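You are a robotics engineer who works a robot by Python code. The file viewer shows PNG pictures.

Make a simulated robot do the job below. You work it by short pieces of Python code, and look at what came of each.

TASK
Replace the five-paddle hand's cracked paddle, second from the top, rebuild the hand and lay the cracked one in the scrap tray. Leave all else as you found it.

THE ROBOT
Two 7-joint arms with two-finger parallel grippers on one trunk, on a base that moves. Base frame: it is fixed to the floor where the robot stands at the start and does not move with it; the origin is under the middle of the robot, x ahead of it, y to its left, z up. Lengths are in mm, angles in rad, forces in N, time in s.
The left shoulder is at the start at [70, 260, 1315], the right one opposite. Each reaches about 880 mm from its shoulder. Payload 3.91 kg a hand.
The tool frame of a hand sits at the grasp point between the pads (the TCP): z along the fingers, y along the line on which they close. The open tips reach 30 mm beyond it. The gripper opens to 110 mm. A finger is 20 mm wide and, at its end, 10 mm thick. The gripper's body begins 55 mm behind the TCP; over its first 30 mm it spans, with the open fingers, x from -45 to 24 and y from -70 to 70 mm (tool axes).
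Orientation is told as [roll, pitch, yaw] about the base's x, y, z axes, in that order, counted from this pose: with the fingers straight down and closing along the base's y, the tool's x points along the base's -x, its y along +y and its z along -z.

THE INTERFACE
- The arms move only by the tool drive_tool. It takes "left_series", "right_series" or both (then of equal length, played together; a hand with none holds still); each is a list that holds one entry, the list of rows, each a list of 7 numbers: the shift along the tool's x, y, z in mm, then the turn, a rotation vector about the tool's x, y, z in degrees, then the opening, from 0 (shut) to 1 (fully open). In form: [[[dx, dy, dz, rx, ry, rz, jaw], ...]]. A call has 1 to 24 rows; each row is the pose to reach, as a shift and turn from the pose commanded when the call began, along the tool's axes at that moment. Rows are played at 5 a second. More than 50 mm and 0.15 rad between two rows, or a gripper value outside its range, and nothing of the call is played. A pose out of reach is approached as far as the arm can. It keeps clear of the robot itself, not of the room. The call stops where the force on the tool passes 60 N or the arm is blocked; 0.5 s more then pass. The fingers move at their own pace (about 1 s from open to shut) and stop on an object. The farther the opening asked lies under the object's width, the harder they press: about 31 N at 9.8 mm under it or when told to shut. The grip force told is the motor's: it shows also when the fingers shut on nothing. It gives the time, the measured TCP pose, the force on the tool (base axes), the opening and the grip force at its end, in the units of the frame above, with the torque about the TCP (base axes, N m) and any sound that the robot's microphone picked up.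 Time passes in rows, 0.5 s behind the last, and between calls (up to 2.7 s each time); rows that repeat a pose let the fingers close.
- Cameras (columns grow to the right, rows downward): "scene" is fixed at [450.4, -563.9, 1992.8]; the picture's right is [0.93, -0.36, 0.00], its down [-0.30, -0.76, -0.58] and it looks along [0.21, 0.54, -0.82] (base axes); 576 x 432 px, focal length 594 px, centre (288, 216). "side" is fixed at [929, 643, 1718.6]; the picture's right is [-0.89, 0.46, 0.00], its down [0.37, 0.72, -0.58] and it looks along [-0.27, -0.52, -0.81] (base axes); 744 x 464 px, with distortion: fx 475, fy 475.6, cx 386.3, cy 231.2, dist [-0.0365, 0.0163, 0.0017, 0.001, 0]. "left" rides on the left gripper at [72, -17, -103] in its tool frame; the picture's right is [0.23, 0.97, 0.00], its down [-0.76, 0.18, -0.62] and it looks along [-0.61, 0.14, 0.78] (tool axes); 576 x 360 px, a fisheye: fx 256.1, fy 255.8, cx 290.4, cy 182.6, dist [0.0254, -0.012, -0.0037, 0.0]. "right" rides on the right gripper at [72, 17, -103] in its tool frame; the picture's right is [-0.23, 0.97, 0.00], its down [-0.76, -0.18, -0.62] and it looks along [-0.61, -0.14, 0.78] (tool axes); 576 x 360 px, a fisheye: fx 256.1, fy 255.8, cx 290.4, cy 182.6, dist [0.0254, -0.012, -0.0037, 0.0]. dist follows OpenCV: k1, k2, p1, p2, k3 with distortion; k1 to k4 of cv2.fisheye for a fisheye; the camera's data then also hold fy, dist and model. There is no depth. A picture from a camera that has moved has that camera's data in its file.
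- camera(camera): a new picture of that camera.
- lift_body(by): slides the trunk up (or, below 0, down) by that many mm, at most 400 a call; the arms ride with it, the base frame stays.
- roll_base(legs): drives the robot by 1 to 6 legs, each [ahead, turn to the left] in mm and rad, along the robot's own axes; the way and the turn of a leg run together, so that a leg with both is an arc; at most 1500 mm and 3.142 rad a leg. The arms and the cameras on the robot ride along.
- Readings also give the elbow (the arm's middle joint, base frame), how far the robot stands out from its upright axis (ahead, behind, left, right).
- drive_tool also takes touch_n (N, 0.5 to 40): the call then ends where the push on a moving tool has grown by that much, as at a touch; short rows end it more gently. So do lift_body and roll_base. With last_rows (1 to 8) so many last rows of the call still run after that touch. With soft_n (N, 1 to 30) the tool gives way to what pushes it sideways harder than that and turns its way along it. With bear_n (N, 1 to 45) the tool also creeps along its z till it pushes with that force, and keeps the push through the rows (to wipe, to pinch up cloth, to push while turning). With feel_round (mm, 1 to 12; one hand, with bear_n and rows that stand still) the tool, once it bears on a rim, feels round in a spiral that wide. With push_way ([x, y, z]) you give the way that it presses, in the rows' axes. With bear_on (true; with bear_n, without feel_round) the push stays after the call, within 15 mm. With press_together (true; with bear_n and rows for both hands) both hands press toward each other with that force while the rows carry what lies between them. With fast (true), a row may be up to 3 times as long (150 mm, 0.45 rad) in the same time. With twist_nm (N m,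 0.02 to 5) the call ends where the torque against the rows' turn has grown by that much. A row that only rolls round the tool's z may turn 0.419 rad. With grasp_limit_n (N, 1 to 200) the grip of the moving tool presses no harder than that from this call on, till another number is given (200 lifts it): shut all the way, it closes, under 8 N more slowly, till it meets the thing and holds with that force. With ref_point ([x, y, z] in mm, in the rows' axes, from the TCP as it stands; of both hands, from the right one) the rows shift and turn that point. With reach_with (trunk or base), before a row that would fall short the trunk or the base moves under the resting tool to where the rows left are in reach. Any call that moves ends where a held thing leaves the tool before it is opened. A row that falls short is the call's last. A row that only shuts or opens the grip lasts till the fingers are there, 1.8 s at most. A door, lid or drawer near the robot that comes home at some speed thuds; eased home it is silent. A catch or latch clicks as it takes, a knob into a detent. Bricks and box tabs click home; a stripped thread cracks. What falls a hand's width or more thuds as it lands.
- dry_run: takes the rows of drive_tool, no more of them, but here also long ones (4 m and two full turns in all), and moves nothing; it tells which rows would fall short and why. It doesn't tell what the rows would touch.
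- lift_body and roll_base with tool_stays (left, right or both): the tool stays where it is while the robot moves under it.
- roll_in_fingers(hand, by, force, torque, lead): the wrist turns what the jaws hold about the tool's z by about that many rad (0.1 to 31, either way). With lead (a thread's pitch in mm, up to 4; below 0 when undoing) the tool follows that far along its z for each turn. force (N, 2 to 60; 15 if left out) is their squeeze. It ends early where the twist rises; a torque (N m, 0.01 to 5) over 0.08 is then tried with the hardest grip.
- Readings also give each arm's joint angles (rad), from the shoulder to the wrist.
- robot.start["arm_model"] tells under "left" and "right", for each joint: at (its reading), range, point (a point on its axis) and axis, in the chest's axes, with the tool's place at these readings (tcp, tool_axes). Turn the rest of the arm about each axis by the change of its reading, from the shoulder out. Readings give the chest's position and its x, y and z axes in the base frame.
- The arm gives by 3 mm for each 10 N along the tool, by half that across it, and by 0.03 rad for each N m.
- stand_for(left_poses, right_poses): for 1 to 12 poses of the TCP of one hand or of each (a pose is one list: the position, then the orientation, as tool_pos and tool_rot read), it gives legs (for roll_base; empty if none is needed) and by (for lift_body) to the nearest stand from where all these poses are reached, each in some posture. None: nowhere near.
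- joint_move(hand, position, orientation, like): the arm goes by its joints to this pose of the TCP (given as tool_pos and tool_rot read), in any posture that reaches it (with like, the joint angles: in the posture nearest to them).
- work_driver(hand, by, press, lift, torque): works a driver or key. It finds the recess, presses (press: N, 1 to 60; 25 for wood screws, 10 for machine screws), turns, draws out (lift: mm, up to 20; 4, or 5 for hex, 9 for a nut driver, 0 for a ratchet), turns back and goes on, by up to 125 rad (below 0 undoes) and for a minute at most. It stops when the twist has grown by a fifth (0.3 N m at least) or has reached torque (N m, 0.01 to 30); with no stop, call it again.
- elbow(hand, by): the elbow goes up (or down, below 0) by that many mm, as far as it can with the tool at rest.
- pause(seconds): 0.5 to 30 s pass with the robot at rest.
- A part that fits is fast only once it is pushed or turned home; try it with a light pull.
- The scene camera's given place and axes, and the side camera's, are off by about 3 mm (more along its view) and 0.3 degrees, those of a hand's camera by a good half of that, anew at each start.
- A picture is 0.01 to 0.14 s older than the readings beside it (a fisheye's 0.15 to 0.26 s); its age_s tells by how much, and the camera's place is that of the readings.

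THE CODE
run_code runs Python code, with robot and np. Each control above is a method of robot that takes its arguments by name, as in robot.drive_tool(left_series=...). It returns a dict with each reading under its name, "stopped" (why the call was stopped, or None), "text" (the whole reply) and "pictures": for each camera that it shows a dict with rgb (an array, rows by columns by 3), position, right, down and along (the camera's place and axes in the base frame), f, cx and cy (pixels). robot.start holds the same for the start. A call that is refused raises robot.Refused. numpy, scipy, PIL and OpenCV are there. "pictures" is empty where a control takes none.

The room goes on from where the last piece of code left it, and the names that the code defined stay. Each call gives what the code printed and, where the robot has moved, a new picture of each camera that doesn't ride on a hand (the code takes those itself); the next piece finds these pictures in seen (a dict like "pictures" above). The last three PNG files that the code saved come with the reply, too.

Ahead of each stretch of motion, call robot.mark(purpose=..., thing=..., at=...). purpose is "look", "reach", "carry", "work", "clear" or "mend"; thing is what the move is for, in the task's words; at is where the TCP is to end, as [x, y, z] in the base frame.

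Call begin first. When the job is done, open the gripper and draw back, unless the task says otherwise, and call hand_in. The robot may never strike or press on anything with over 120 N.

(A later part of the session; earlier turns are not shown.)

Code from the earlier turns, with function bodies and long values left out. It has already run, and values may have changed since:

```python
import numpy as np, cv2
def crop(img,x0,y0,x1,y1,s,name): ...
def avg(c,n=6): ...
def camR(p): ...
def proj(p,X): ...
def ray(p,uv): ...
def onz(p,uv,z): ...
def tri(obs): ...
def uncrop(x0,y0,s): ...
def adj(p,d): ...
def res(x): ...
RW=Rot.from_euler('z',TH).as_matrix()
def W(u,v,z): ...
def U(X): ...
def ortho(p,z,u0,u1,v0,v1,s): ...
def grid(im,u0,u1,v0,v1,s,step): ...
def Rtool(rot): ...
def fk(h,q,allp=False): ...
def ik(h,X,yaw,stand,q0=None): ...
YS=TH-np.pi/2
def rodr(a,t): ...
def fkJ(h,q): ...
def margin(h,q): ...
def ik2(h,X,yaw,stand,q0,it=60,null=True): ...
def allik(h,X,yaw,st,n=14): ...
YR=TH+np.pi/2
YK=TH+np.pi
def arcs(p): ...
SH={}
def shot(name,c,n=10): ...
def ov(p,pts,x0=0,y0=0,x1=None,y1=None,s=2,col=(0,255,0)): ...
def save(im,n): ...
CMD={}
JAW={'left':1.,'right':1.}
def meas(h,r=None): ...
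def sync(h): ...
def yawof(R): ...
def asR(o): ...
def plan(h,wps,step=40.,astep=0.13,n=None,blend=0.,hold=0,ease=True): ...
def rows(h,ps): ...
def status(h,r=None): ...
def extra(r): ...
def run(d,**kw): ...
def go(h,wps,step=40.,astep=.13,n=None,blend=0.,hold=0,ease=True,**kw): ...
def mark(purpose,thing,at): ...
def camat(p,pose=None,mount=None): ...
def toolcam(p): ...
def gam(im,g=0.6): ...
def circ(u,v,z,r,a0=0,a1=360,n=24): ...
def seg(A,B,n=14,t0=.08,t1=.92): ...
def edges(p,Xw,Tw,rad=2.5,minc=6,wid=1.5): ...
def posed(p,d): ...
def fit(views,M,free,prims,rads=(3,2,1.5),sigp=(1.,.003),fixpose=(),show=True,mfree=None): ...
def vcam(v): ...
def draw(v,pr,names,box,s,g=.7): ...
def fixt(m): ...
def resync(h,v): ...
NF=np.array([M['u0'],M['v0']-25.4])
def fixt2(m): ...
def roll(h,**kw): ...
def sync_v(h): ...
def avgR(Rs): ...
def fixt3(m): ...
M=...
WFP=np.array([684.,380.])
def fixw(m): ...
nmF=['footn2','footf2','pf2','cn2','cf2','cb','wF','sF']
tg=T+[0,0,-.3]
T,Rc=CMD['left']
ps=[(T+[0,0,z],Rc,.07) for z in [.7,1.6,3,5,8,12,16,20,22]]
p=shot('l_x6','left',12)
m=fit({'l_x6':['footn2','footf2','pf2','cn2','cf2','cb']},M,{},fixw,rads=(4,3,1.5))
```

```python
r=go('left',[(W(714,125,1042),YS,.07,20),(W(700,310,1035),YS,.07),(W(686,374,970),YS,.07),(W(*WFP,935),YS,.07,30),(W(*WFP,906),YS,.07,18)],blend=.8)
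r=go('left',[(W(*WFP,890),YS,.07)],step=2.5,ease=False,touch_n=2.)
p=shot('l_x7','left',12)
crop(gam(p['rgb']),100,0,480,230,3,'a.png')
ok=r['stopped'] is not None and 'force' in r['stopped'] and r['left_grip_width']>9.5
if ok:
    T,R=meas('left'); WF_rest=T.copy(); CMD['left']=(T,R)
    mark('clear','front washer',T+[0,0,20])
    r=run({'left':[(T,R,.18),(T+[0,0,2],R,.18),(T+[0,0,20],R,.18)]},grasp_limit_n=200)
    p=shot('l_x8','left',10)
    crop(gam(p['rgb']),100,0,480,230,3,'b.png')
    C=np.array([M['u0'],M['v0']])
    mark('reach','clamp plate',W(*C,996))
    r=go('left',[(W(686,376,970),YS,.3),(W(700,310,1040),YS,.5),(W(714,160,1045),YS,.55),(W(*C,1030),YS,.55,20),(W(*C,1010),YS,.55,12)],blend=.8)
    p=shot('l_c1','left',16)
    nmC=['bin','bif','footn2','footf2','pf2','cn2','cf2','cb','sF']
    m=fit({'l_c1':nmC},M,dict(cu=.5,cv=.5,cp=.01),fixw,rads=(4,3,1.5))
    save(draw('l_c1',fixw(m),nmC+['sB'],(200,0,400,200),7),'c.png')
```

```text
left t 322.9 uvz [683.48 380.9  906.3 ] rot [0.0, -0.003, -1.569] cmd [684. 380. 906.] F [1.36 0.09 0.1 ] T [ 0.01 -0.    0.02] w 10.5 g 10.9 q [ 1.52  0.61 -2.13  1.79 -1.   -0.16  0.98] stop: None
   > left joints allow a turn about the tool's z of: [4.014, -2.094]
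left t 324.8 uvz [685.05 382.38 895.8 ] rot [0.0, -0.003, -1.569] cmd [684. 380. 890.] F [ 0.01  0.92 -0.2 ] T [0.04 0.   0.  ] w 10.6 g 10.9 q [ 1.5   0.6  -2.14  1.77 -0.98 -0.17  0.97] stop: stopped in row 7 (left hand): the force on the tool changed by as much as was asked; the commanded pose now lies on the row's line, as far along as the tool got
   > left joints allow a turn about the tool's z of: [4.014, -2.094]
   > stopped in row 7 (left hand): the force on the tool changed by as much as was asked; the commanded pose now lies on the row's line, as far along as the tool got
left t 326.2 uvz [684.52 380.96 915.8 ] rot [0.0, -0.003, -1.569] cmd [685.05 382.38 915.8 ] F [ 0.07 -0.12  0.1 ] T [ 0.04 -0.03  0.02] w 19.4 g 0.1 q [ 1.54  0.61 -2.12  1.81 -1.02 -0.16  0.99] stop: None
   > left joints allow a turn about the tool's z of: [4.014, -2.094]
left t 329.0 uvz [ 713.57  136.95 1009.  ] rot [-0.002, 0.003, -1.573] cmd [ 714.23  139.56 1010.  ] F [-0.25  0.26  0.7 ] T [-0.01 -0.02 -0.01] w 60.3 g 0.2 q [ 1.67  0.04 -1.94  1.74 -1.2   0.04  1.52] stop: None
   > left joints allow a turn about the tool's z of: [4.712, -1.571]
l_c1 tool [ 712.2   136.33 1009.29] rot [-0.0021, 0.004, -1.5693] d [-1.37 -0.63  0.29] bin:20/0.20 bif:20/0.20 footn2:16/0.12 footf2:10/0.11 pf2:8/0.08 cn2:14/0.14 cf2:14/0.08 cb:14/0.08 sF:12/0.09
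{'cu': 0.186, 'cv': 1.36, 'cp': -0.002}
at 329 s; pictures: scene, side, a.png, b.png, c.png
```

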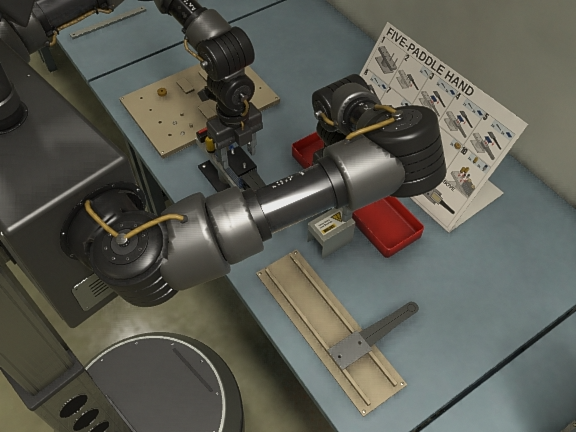

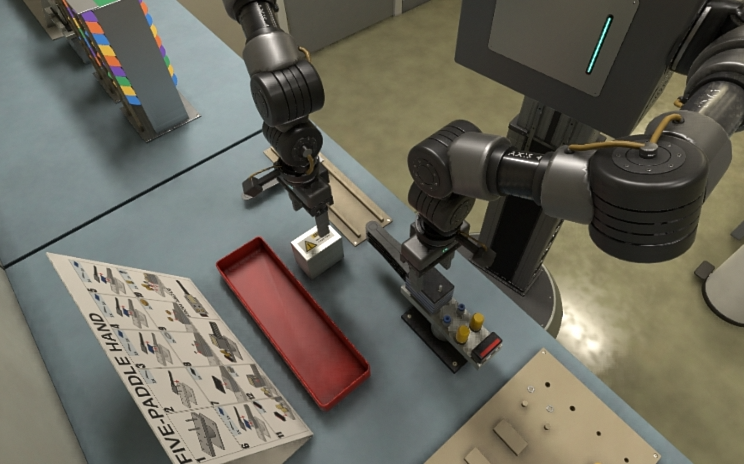

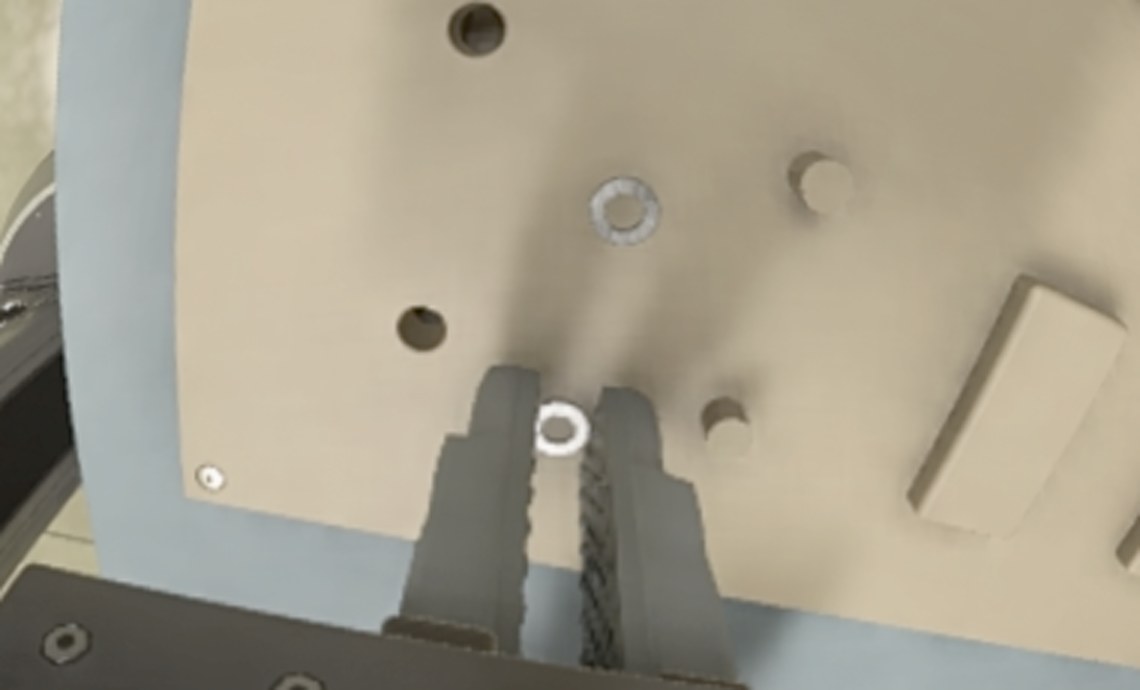

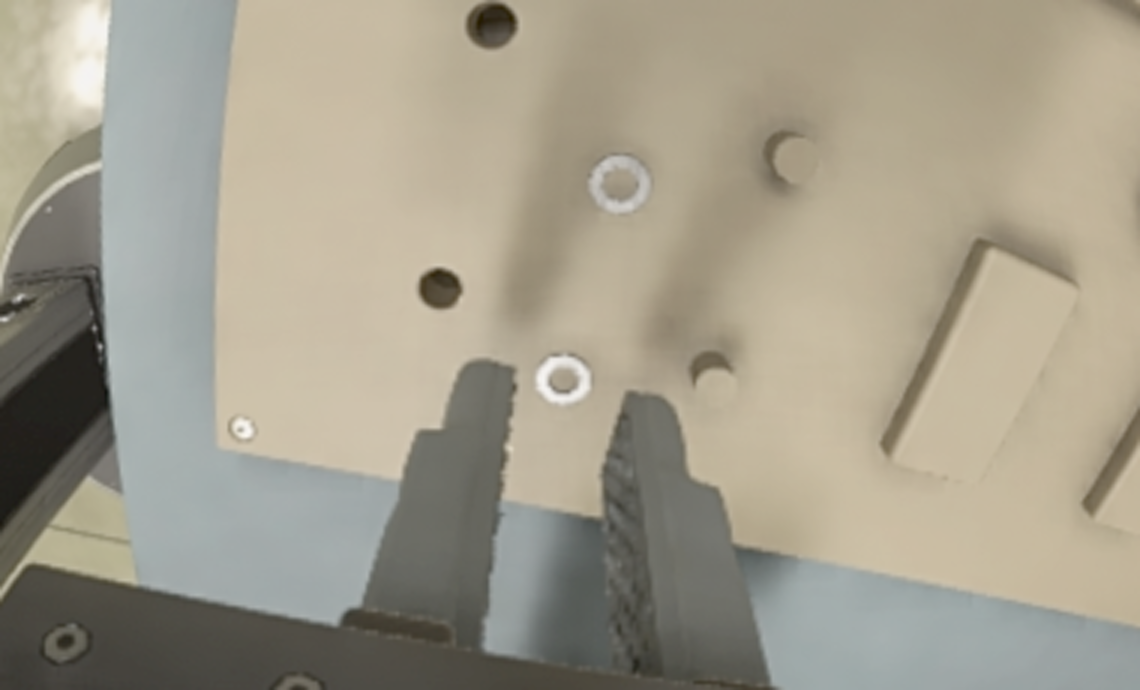

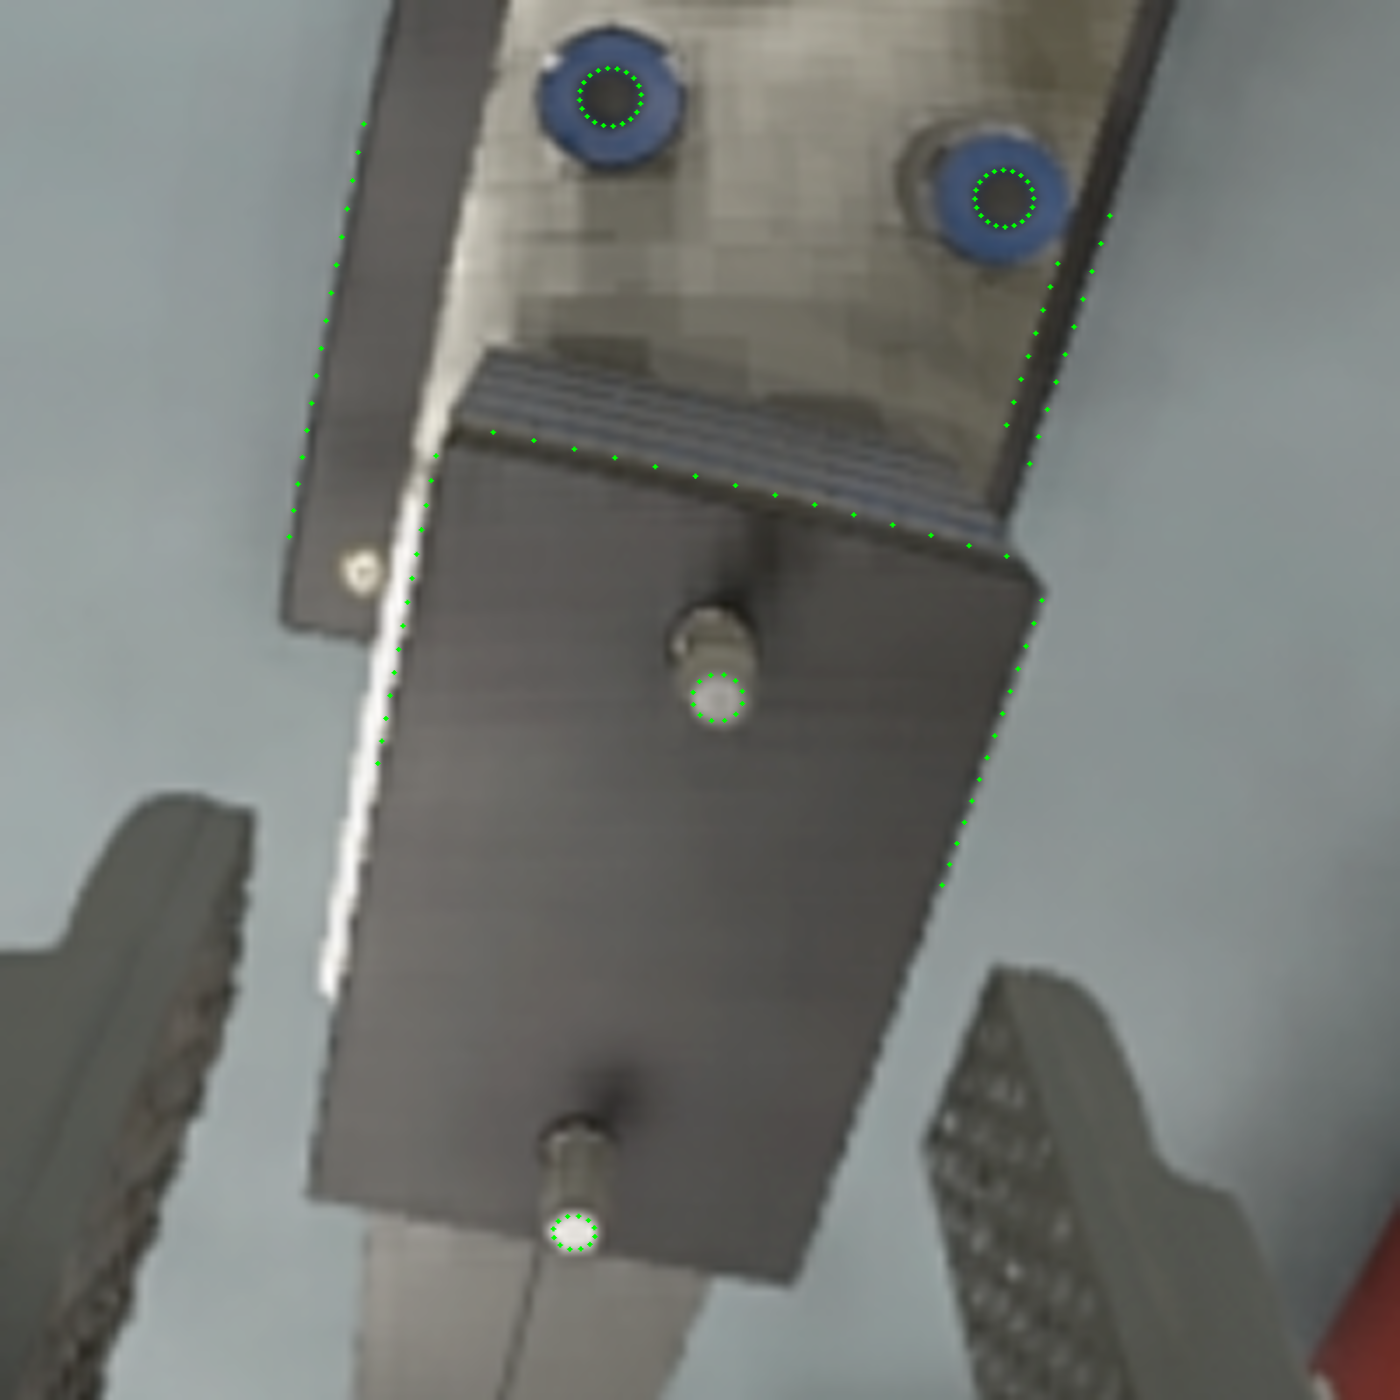

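```python
def face(c,A,B,z0,z1,s=12):
    zs=np.arange(z1,z0,-1/s); t=np.linspace(0,1,int(np.linalg.norm(np.subtract(B,A))*s))
    ZZ,TT=np.meshgrid(zs,t,indexing='ij'); X=np.stack([A[0]+(B[0]-A[0])*TT.ravel(),A[1]+(B[1]-A[1])*TT.ravel(),ZZ.ravel()],1)@RW.T
    uv=proj(c,X).astype(np.float32).reshape(len(zs),len(t),2)
    return cv2.remap(c['rgb'],uv[...,0],uv[...,1],cv2.INTER_CUBIC),zs
def lab(im,zs,step=2):
    im=gam(im).copy()
    for z in np.arange(np.ceil(zs[-1]/step)*step,zs[0],step):
        y=int(np.argmin(abs(zs-z))); cv2.line(im,(0,y),(15,y),(255,255,0),1); cv2.putText(im,'%g'%z,(17,y+4),0,.4,(255,255,0),1)
    return im
u0,v0=M['u0'],M['v0']
im,zs=face(vcam('r_f5'),(u0+24.7,v0-45),(u0+24.7,v0+45),905,980,12); save(lab(im,zs),'a.png')
from scipy.signal import find_peaks
def prof(im,zs,a=.3,b=.7):
    pr=im[:,int(a*im.shape[1]):int(b*im.shape[1])].astype(float).mean(1); bl=pr[:,2]-pr[:,0]
    print('blue',zs[find_peaks(bl,prominence=4)[0]]); g=np.abs(np.gradient(pr[:,0])); print('edges',zs[find_peaks(g,prominence=.15)[0]])
prof(im,zs)
im,zs=face(vcam('l_w2'),(u0-28,v0+37.2),(u0+28,v0+37.2),905,980,12); save(lab(im,zs),'b.png'); prof(im,zs)
im,zs=face(vcam('l_n2'),(u0-28,v0+37.2),(u0+28,v0+37.2),905,980,12); prof(im,zs)
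```

```text
blue [955.83 946.42 936.67 927.33]
edges [971.5  963.75 958.   954.   948.5  944.17 939.17 938.83 934.67 929.67 925.08 919.58 912.25]
blue [956.25 946.92 937.5  928.08]
edges [971.58 963.92 957.75 954.   948.5  944.83 939.25 935.   930.   925.83 920.08]
blue [955.42 946.5  937.17]
edges [975.5  970.42 963.   956.92 953.33 948.   944.17 939.08 935.17 930.   926.08 920.75]
at 329 s; pictures: a.png, b.png
```

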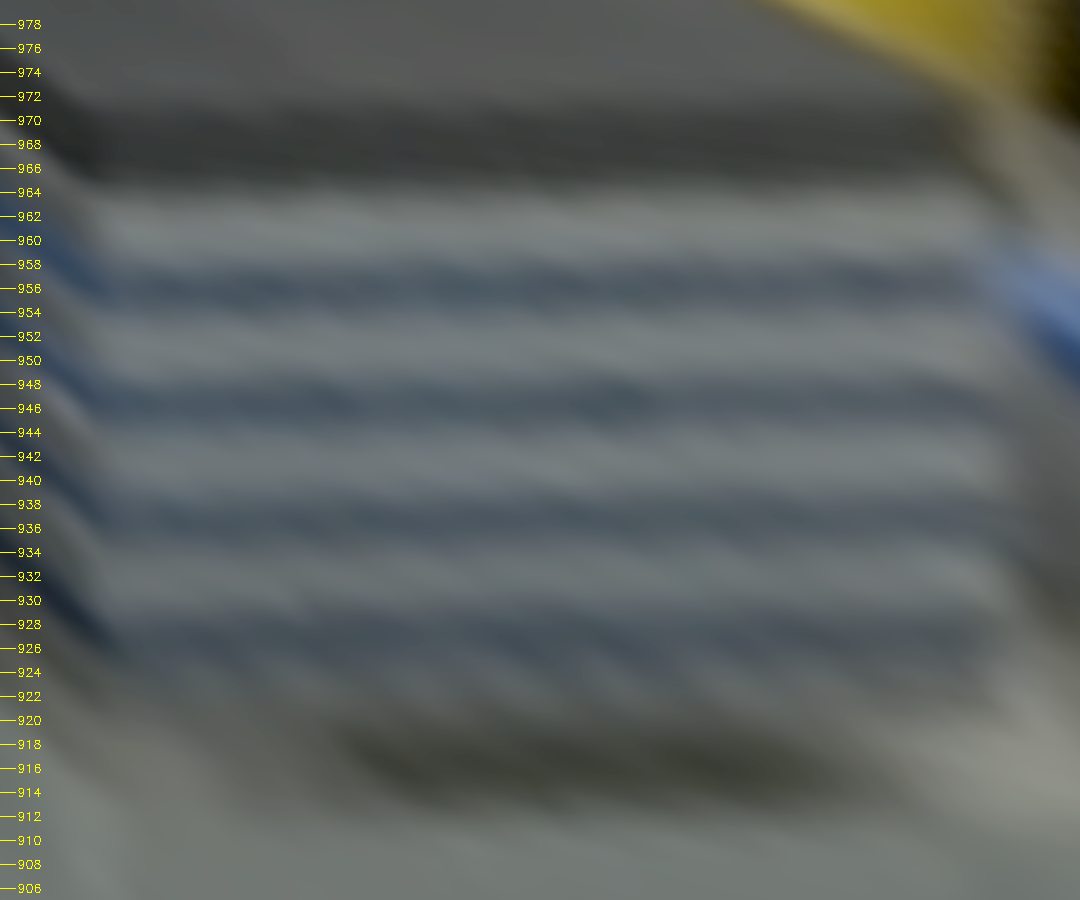

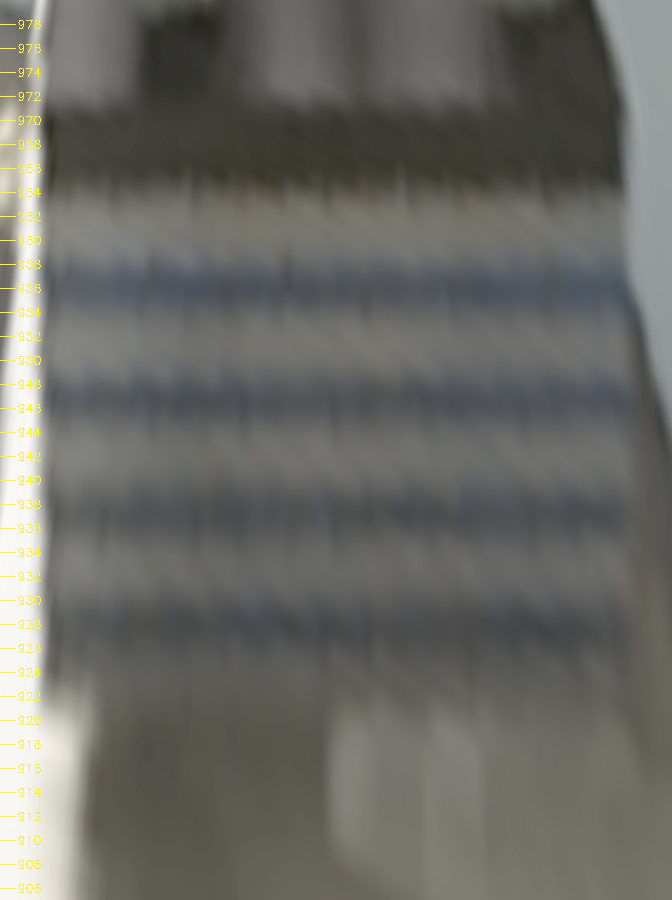

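```python
nmC=['bin','bif','footn2','footf2','pf2','cn2','cf2','clb','sF']
fit({'l_c1':nmC},M,{},fixw,rads=(2,1.5))
resync('left','l_c1')
r=go('left',[(W(C[0]-.3,C[1]-.3,996.2),YS,.51)],step=5)
p=shot('l_c2','left',16); pr=shot('r_c2','right',12)
fit({'l_c2':nmC},M,{},fixw,rads=(3,2,1.5))
save(draw('l_c2',fixw(M),nmC+['sB'],(200,0,400,210),6),'a.png')
crop(gam(pr['rgb']),60,200,160,275,13,'b.png')
```

```text
l_c1 tool [ 712.01  136.45 1009.34] rot [-0.0009, 0.0026, -1.5699] d [-1.56 -0.5   0.34] bin:20/0.19 bif:20/0.22 footn2:16/0.13 footf2:10/0.10 pf2:8/0.06 cn2:14/0.15 cf2:14/0.20 clb:14/0.09 sF:12/0.22
left t 330.5 uvz [715.81 139.51 996.2 ] rot [-0.004, 0.003, -1.573] cmd [713.93 139.26 996.2 ] F [ 0.01 -0.41 -0.1 ] T [ 0.01 -0.01 -0.02] w 56.2 g 0.0 q [ 1.65  0.04 -1.96  1.72 -1.19  0.02  1.49] stop: None
   > left joints allow a turn about the tool's z of: [4.712, -1.571]
l_c2 tool [714.13 139.37 996.37] rot [-0.0005, 0.0031, -1.5719] d [-1.68 -0.14  0.17] bin:20/0.20 bif:20/0.19 footn2:16/0.12 footf2:10/0.05 pf2:8/0.12 cn2:14/0.31 cf2:14/0.13 clb:14/0.13 sF:12/0.32
at 331 s; pictures: scene, side, a.png, b.png
```

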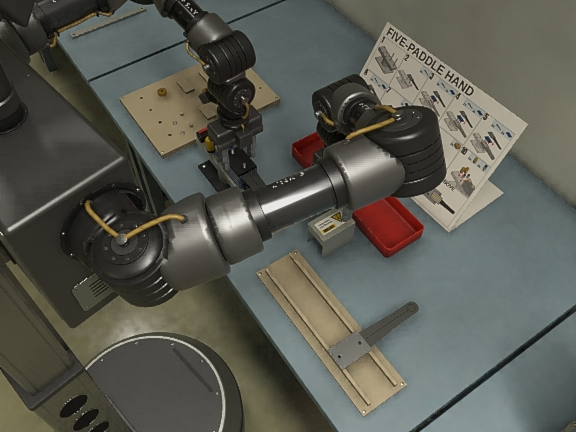

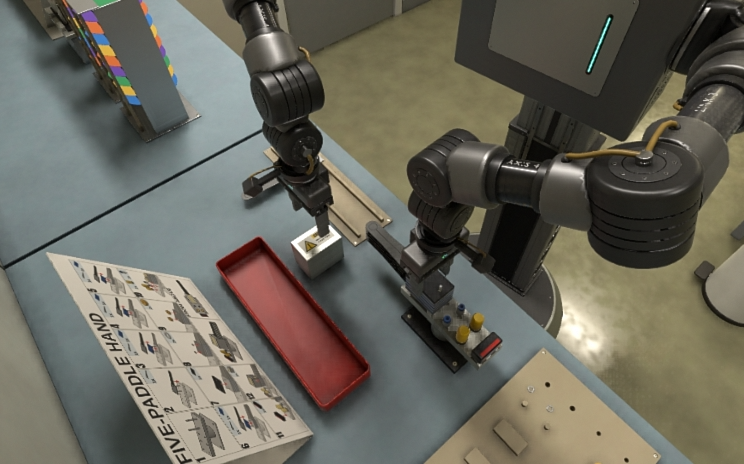

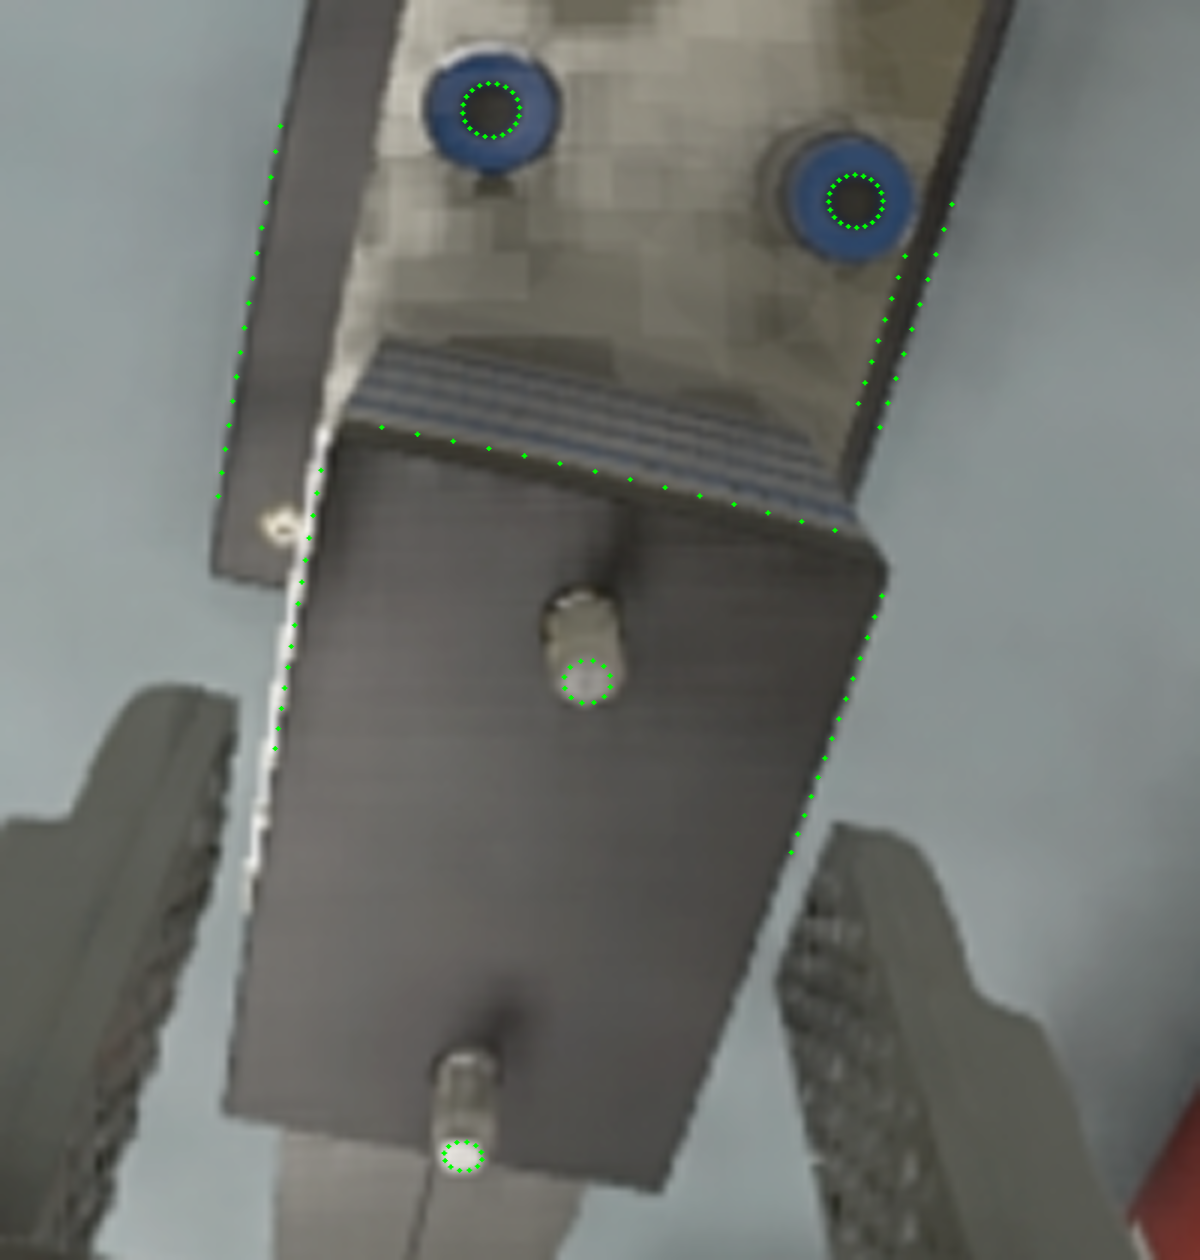

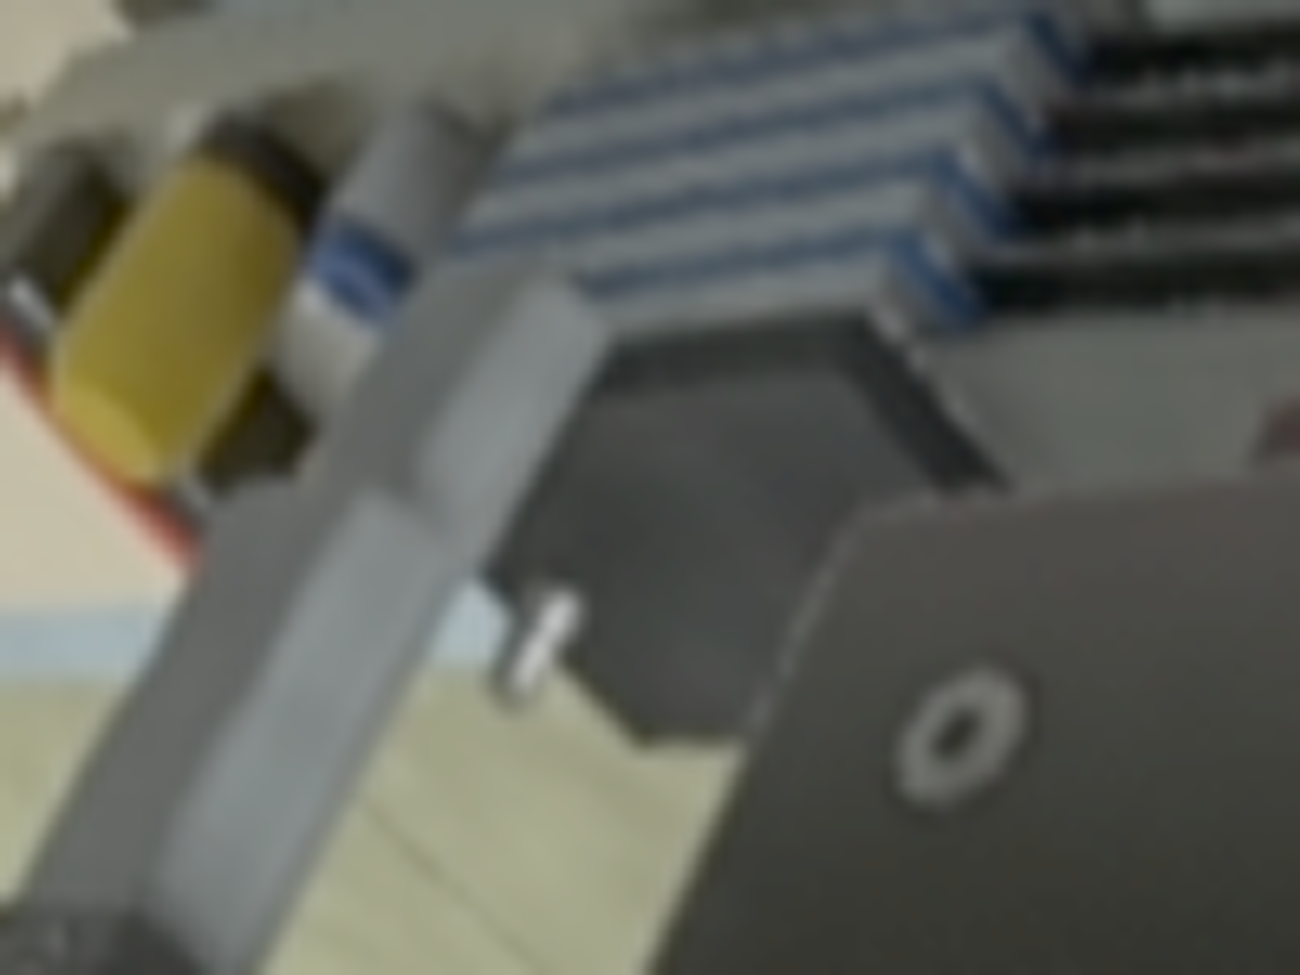

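```python
resync('left','l_c2'); T,Rc=CMD['left']
r=run({'left':[(T,Rc,.39)]*2})
p=shot('l_c3','left',16); fit({'l_c3':nmC},M,{},fixw,rads=(3,2,1.5))
PAD1=np.array([774.3,407.7]); PAD2=np.array([844.2,408.]); PAD3=np.array([774.3,520.])
mark('carry','clamp plate',W(*PAD1,899))
r=run({'left':[(T+[0,0,z],Rc,.39) for z in [1,3,6,10,14,18,22,26,30]]},touch_n=10)
p=shot('l_c4','left',16); pr=shot('r_c4','right',12)
fit({'l_c4':['bin','bif','footn2','footf2','pf2']},M,{},fixw,rads=(3,2,1.5))
crop(gam(p['rgb']),200,0,400,210,6,'a.png')
crop(gam(pr['rgb']),60,200,160,290,11,'b.png')
```

```text
left t 331.7 uvz [716.03 139.56 996.1 ] rot [-0.004, 0.003, -1.573] cmd [714.13 139.37 996.37] F [-0.61  0.04  1.2 ] T [0.   0.01 0.  ] w 49.3 g 17.9 q [ 1.65  0.04 -1.96  1.72 -1.19  0.02  1.49] stop: None
   > left_mean force: [-0.43, -0.01, 0.31]
   > right_mean force: [-0.12, -0.25, 0.05]
   > left joints allow a turn about the tool's z of: [4.712, -1.571]
l_c3 tool [714.2  139.49 996.19] rot [0.0006, 0.0023, -1.5729] d [-1.83 -0.07  0.09] bin:20/0.28 bif:20/0.25 footn2:16/0.16 footf2:10/0.09 pf2:8/0.22 cn2:13/0.52 cf2:13/0.45 clb:14/0.17 sF:12/0.49
left t 334.1 uvz [ 715.67  140.67 1027.  ] rot [-0.004, 0.003, -1.573] cmd [ 714.13  139.37 1026.37] F [-0.73 -0.04 -0.9 ] T [-0.04  0.01 -0.02] w 49.3 g 18.7 q [ 1.7   0.06 -1.92  1.76 -1.22  0.07  1.52] stop: None
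   > left joints allow a turn about the tool's z of: [4.712, -1.396]
l_c4 tool [ 713.94  140.22 1025.58] rot [-0.0014, 0.002, -1.5696] d [-1.73 -0.45 -1.42] bin:20/0.15 bif:20/0.08 footn2:16/0.10 footf2:10/0.10 pf2:8/0.09
at 334 s; pictures: scene, side, a.png, b.png
```

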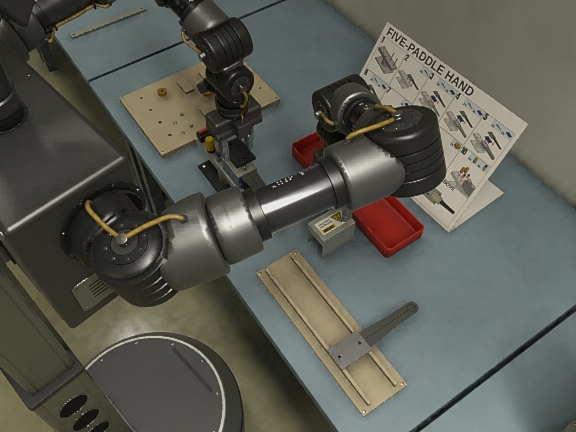

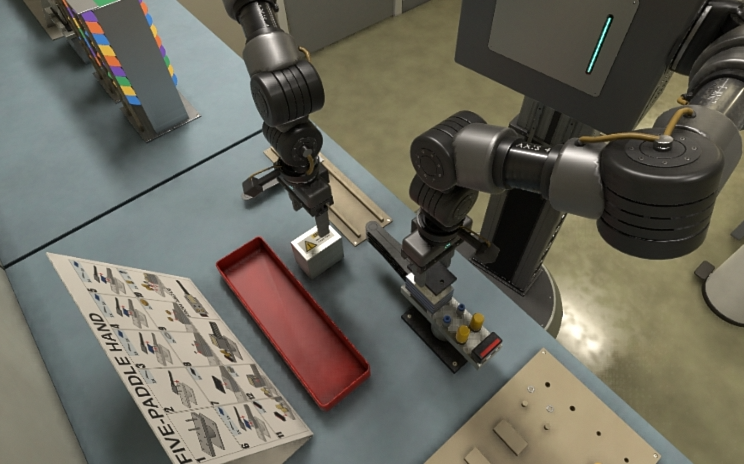

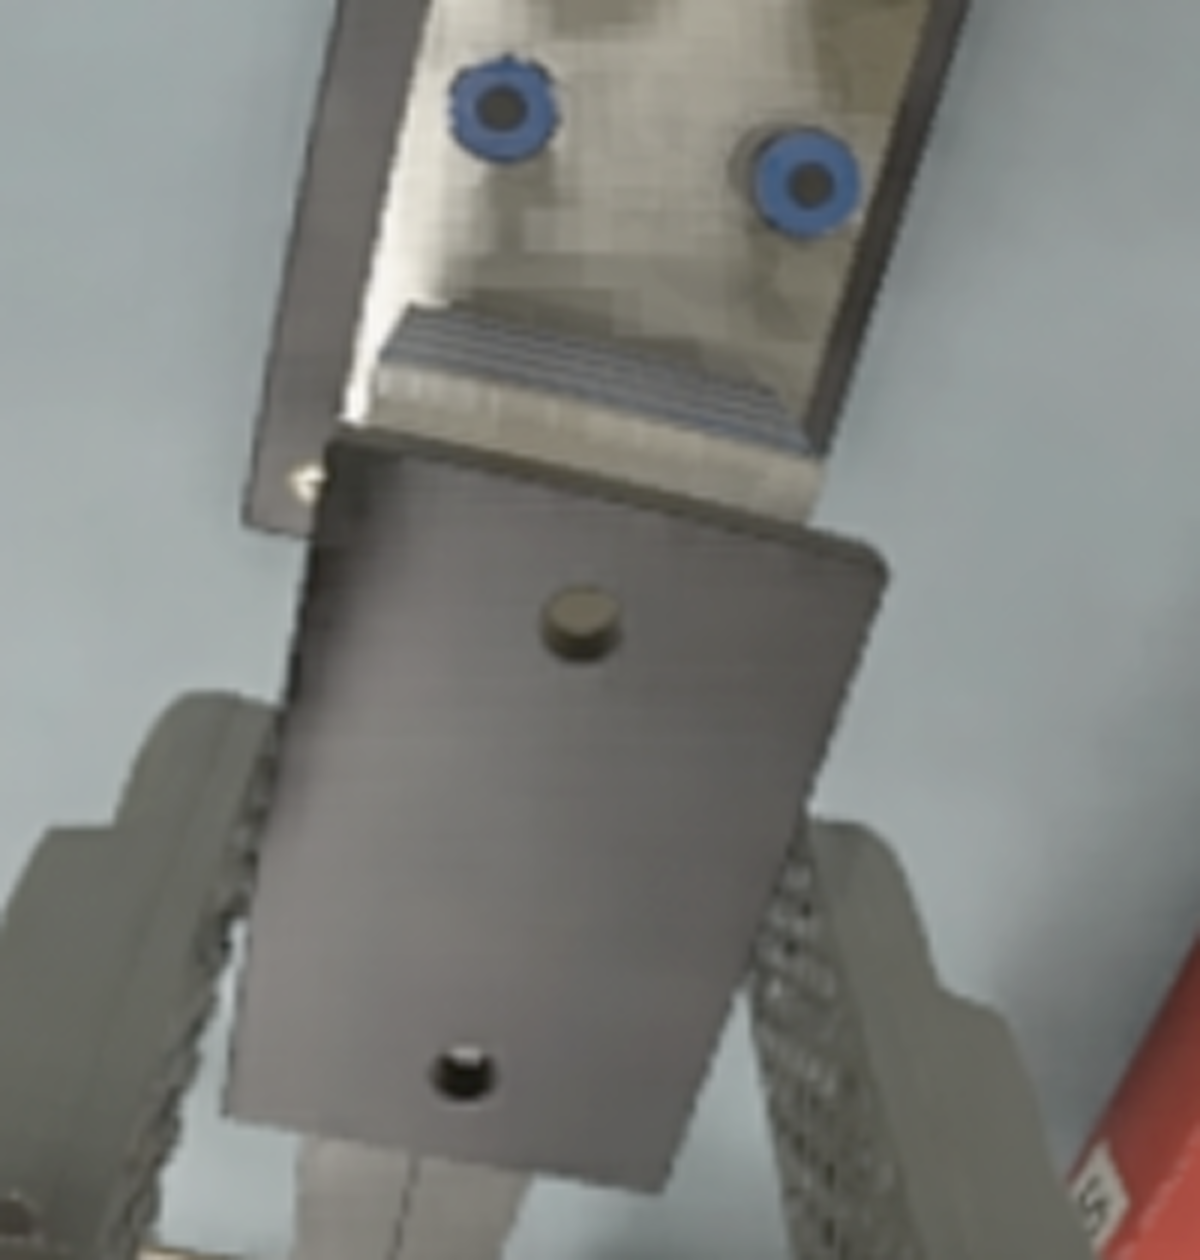

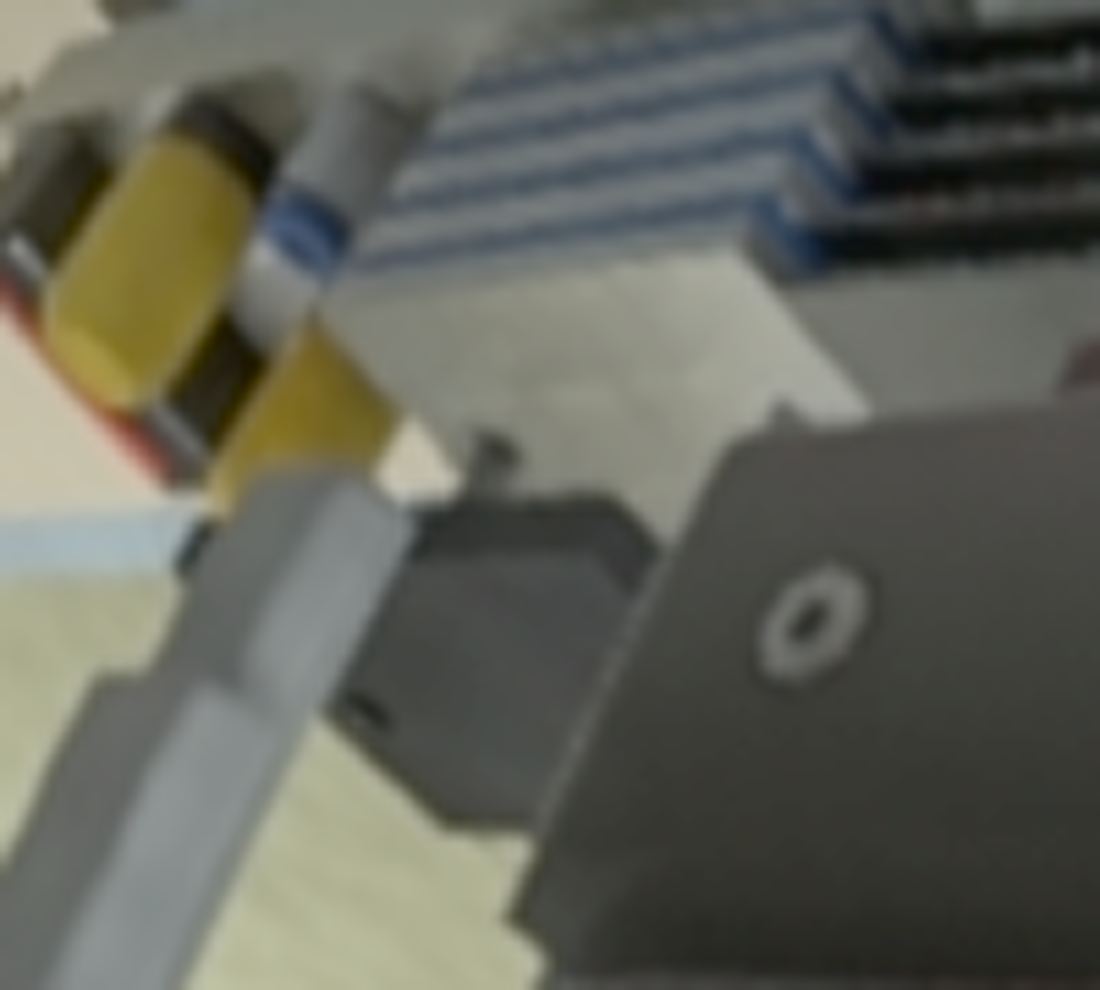

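```python
T,R=meas('right'); CMD['right']=(T,avgR([R,asR(YK)]))
LW=W(714,385,1036)
pl=plan('left',[(W(714,150,1036),YS,.39,15),(LW,YS,.39)],blend=.7)
prr=plan('right',[(W(780,-30,1045),YK-.5,.6),(W(714.2,125,1042),YR+.05,.55),(W(*C,1030),YR,.55,20),(W(*C,1008),YR,.55,12)],blend=.8)
mark('reach','top paddle',W(*C,990))
r=run({'left':pl,'right':prr})
p=shot('r_p1','right',16); shot('l_c5','left',10)
M['pz5']=963.8
def fixr(m):
    o=fixw(m); u,v=m['u0'],m['v0']
    c,s=np.cos(m['cp']),np.sin(m['cp']); f=lambda x,y:(u+m['cu']+c*x-s*y,v+m['cv']+s*x+c*y,m['pz5'])
    a,b=m['ca'],m['cb']
    o['rn']=seg(f(-a,-b),f(-a,-5)); o['rf']=seg(f(a,-b),f(a,-5)); o['rb']=seg(f(-a,b),f(a,b)); o['rt']=seg(f(-a,-b),f(a,-b))
    o['rnL']=seg(f(-a,-b),f(-a,b)); o['rfL']=seg(f(a,-b),f(a,b))
    return o
save(draw('r_p1',fixr(M),['rnL','rfL','rb','rt','sB','sF','bin','bif'],(180,0,400,230),6),'a.png')
save(ov(p,[],0,0,576,260,2.6),'b.png')
```

```text
left t 337.6 uvz [ 714.36  385.59 1037.6 ] rot [-0.004, 0.001, -1.573] cmd [ 714.  385. 1036.] F [ 0.68 -0.16 -0.2 ] T [0.03 0.01 0.  ] w 49.3 g 18.8 q [ 1.78  0.63 -2.04  1.86 -1.19  0.07  1.04] stop: None
right t 337.6 uvz [ 712.93  140.39 1007.1 ] rot [-0.001, 0.004, 1.571] cmd [ 714.23  139.56 1008.  ] F [ 0.73 -0.38  0.7 ] T [ 0.02  0.01 -0.01] w 61.0 g 0.1 q [ 1.65 -0.12 -1.92  1.57 -1.21  0.08  1.85] stop: None
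   > left joints allow a turn about the tool's z of: [4.014, -1.92]
   > right joints allow a turn about the tool's z of: [1.222, -4.189]
at 338 s; pictures: scene, side, a.png, b.png
```

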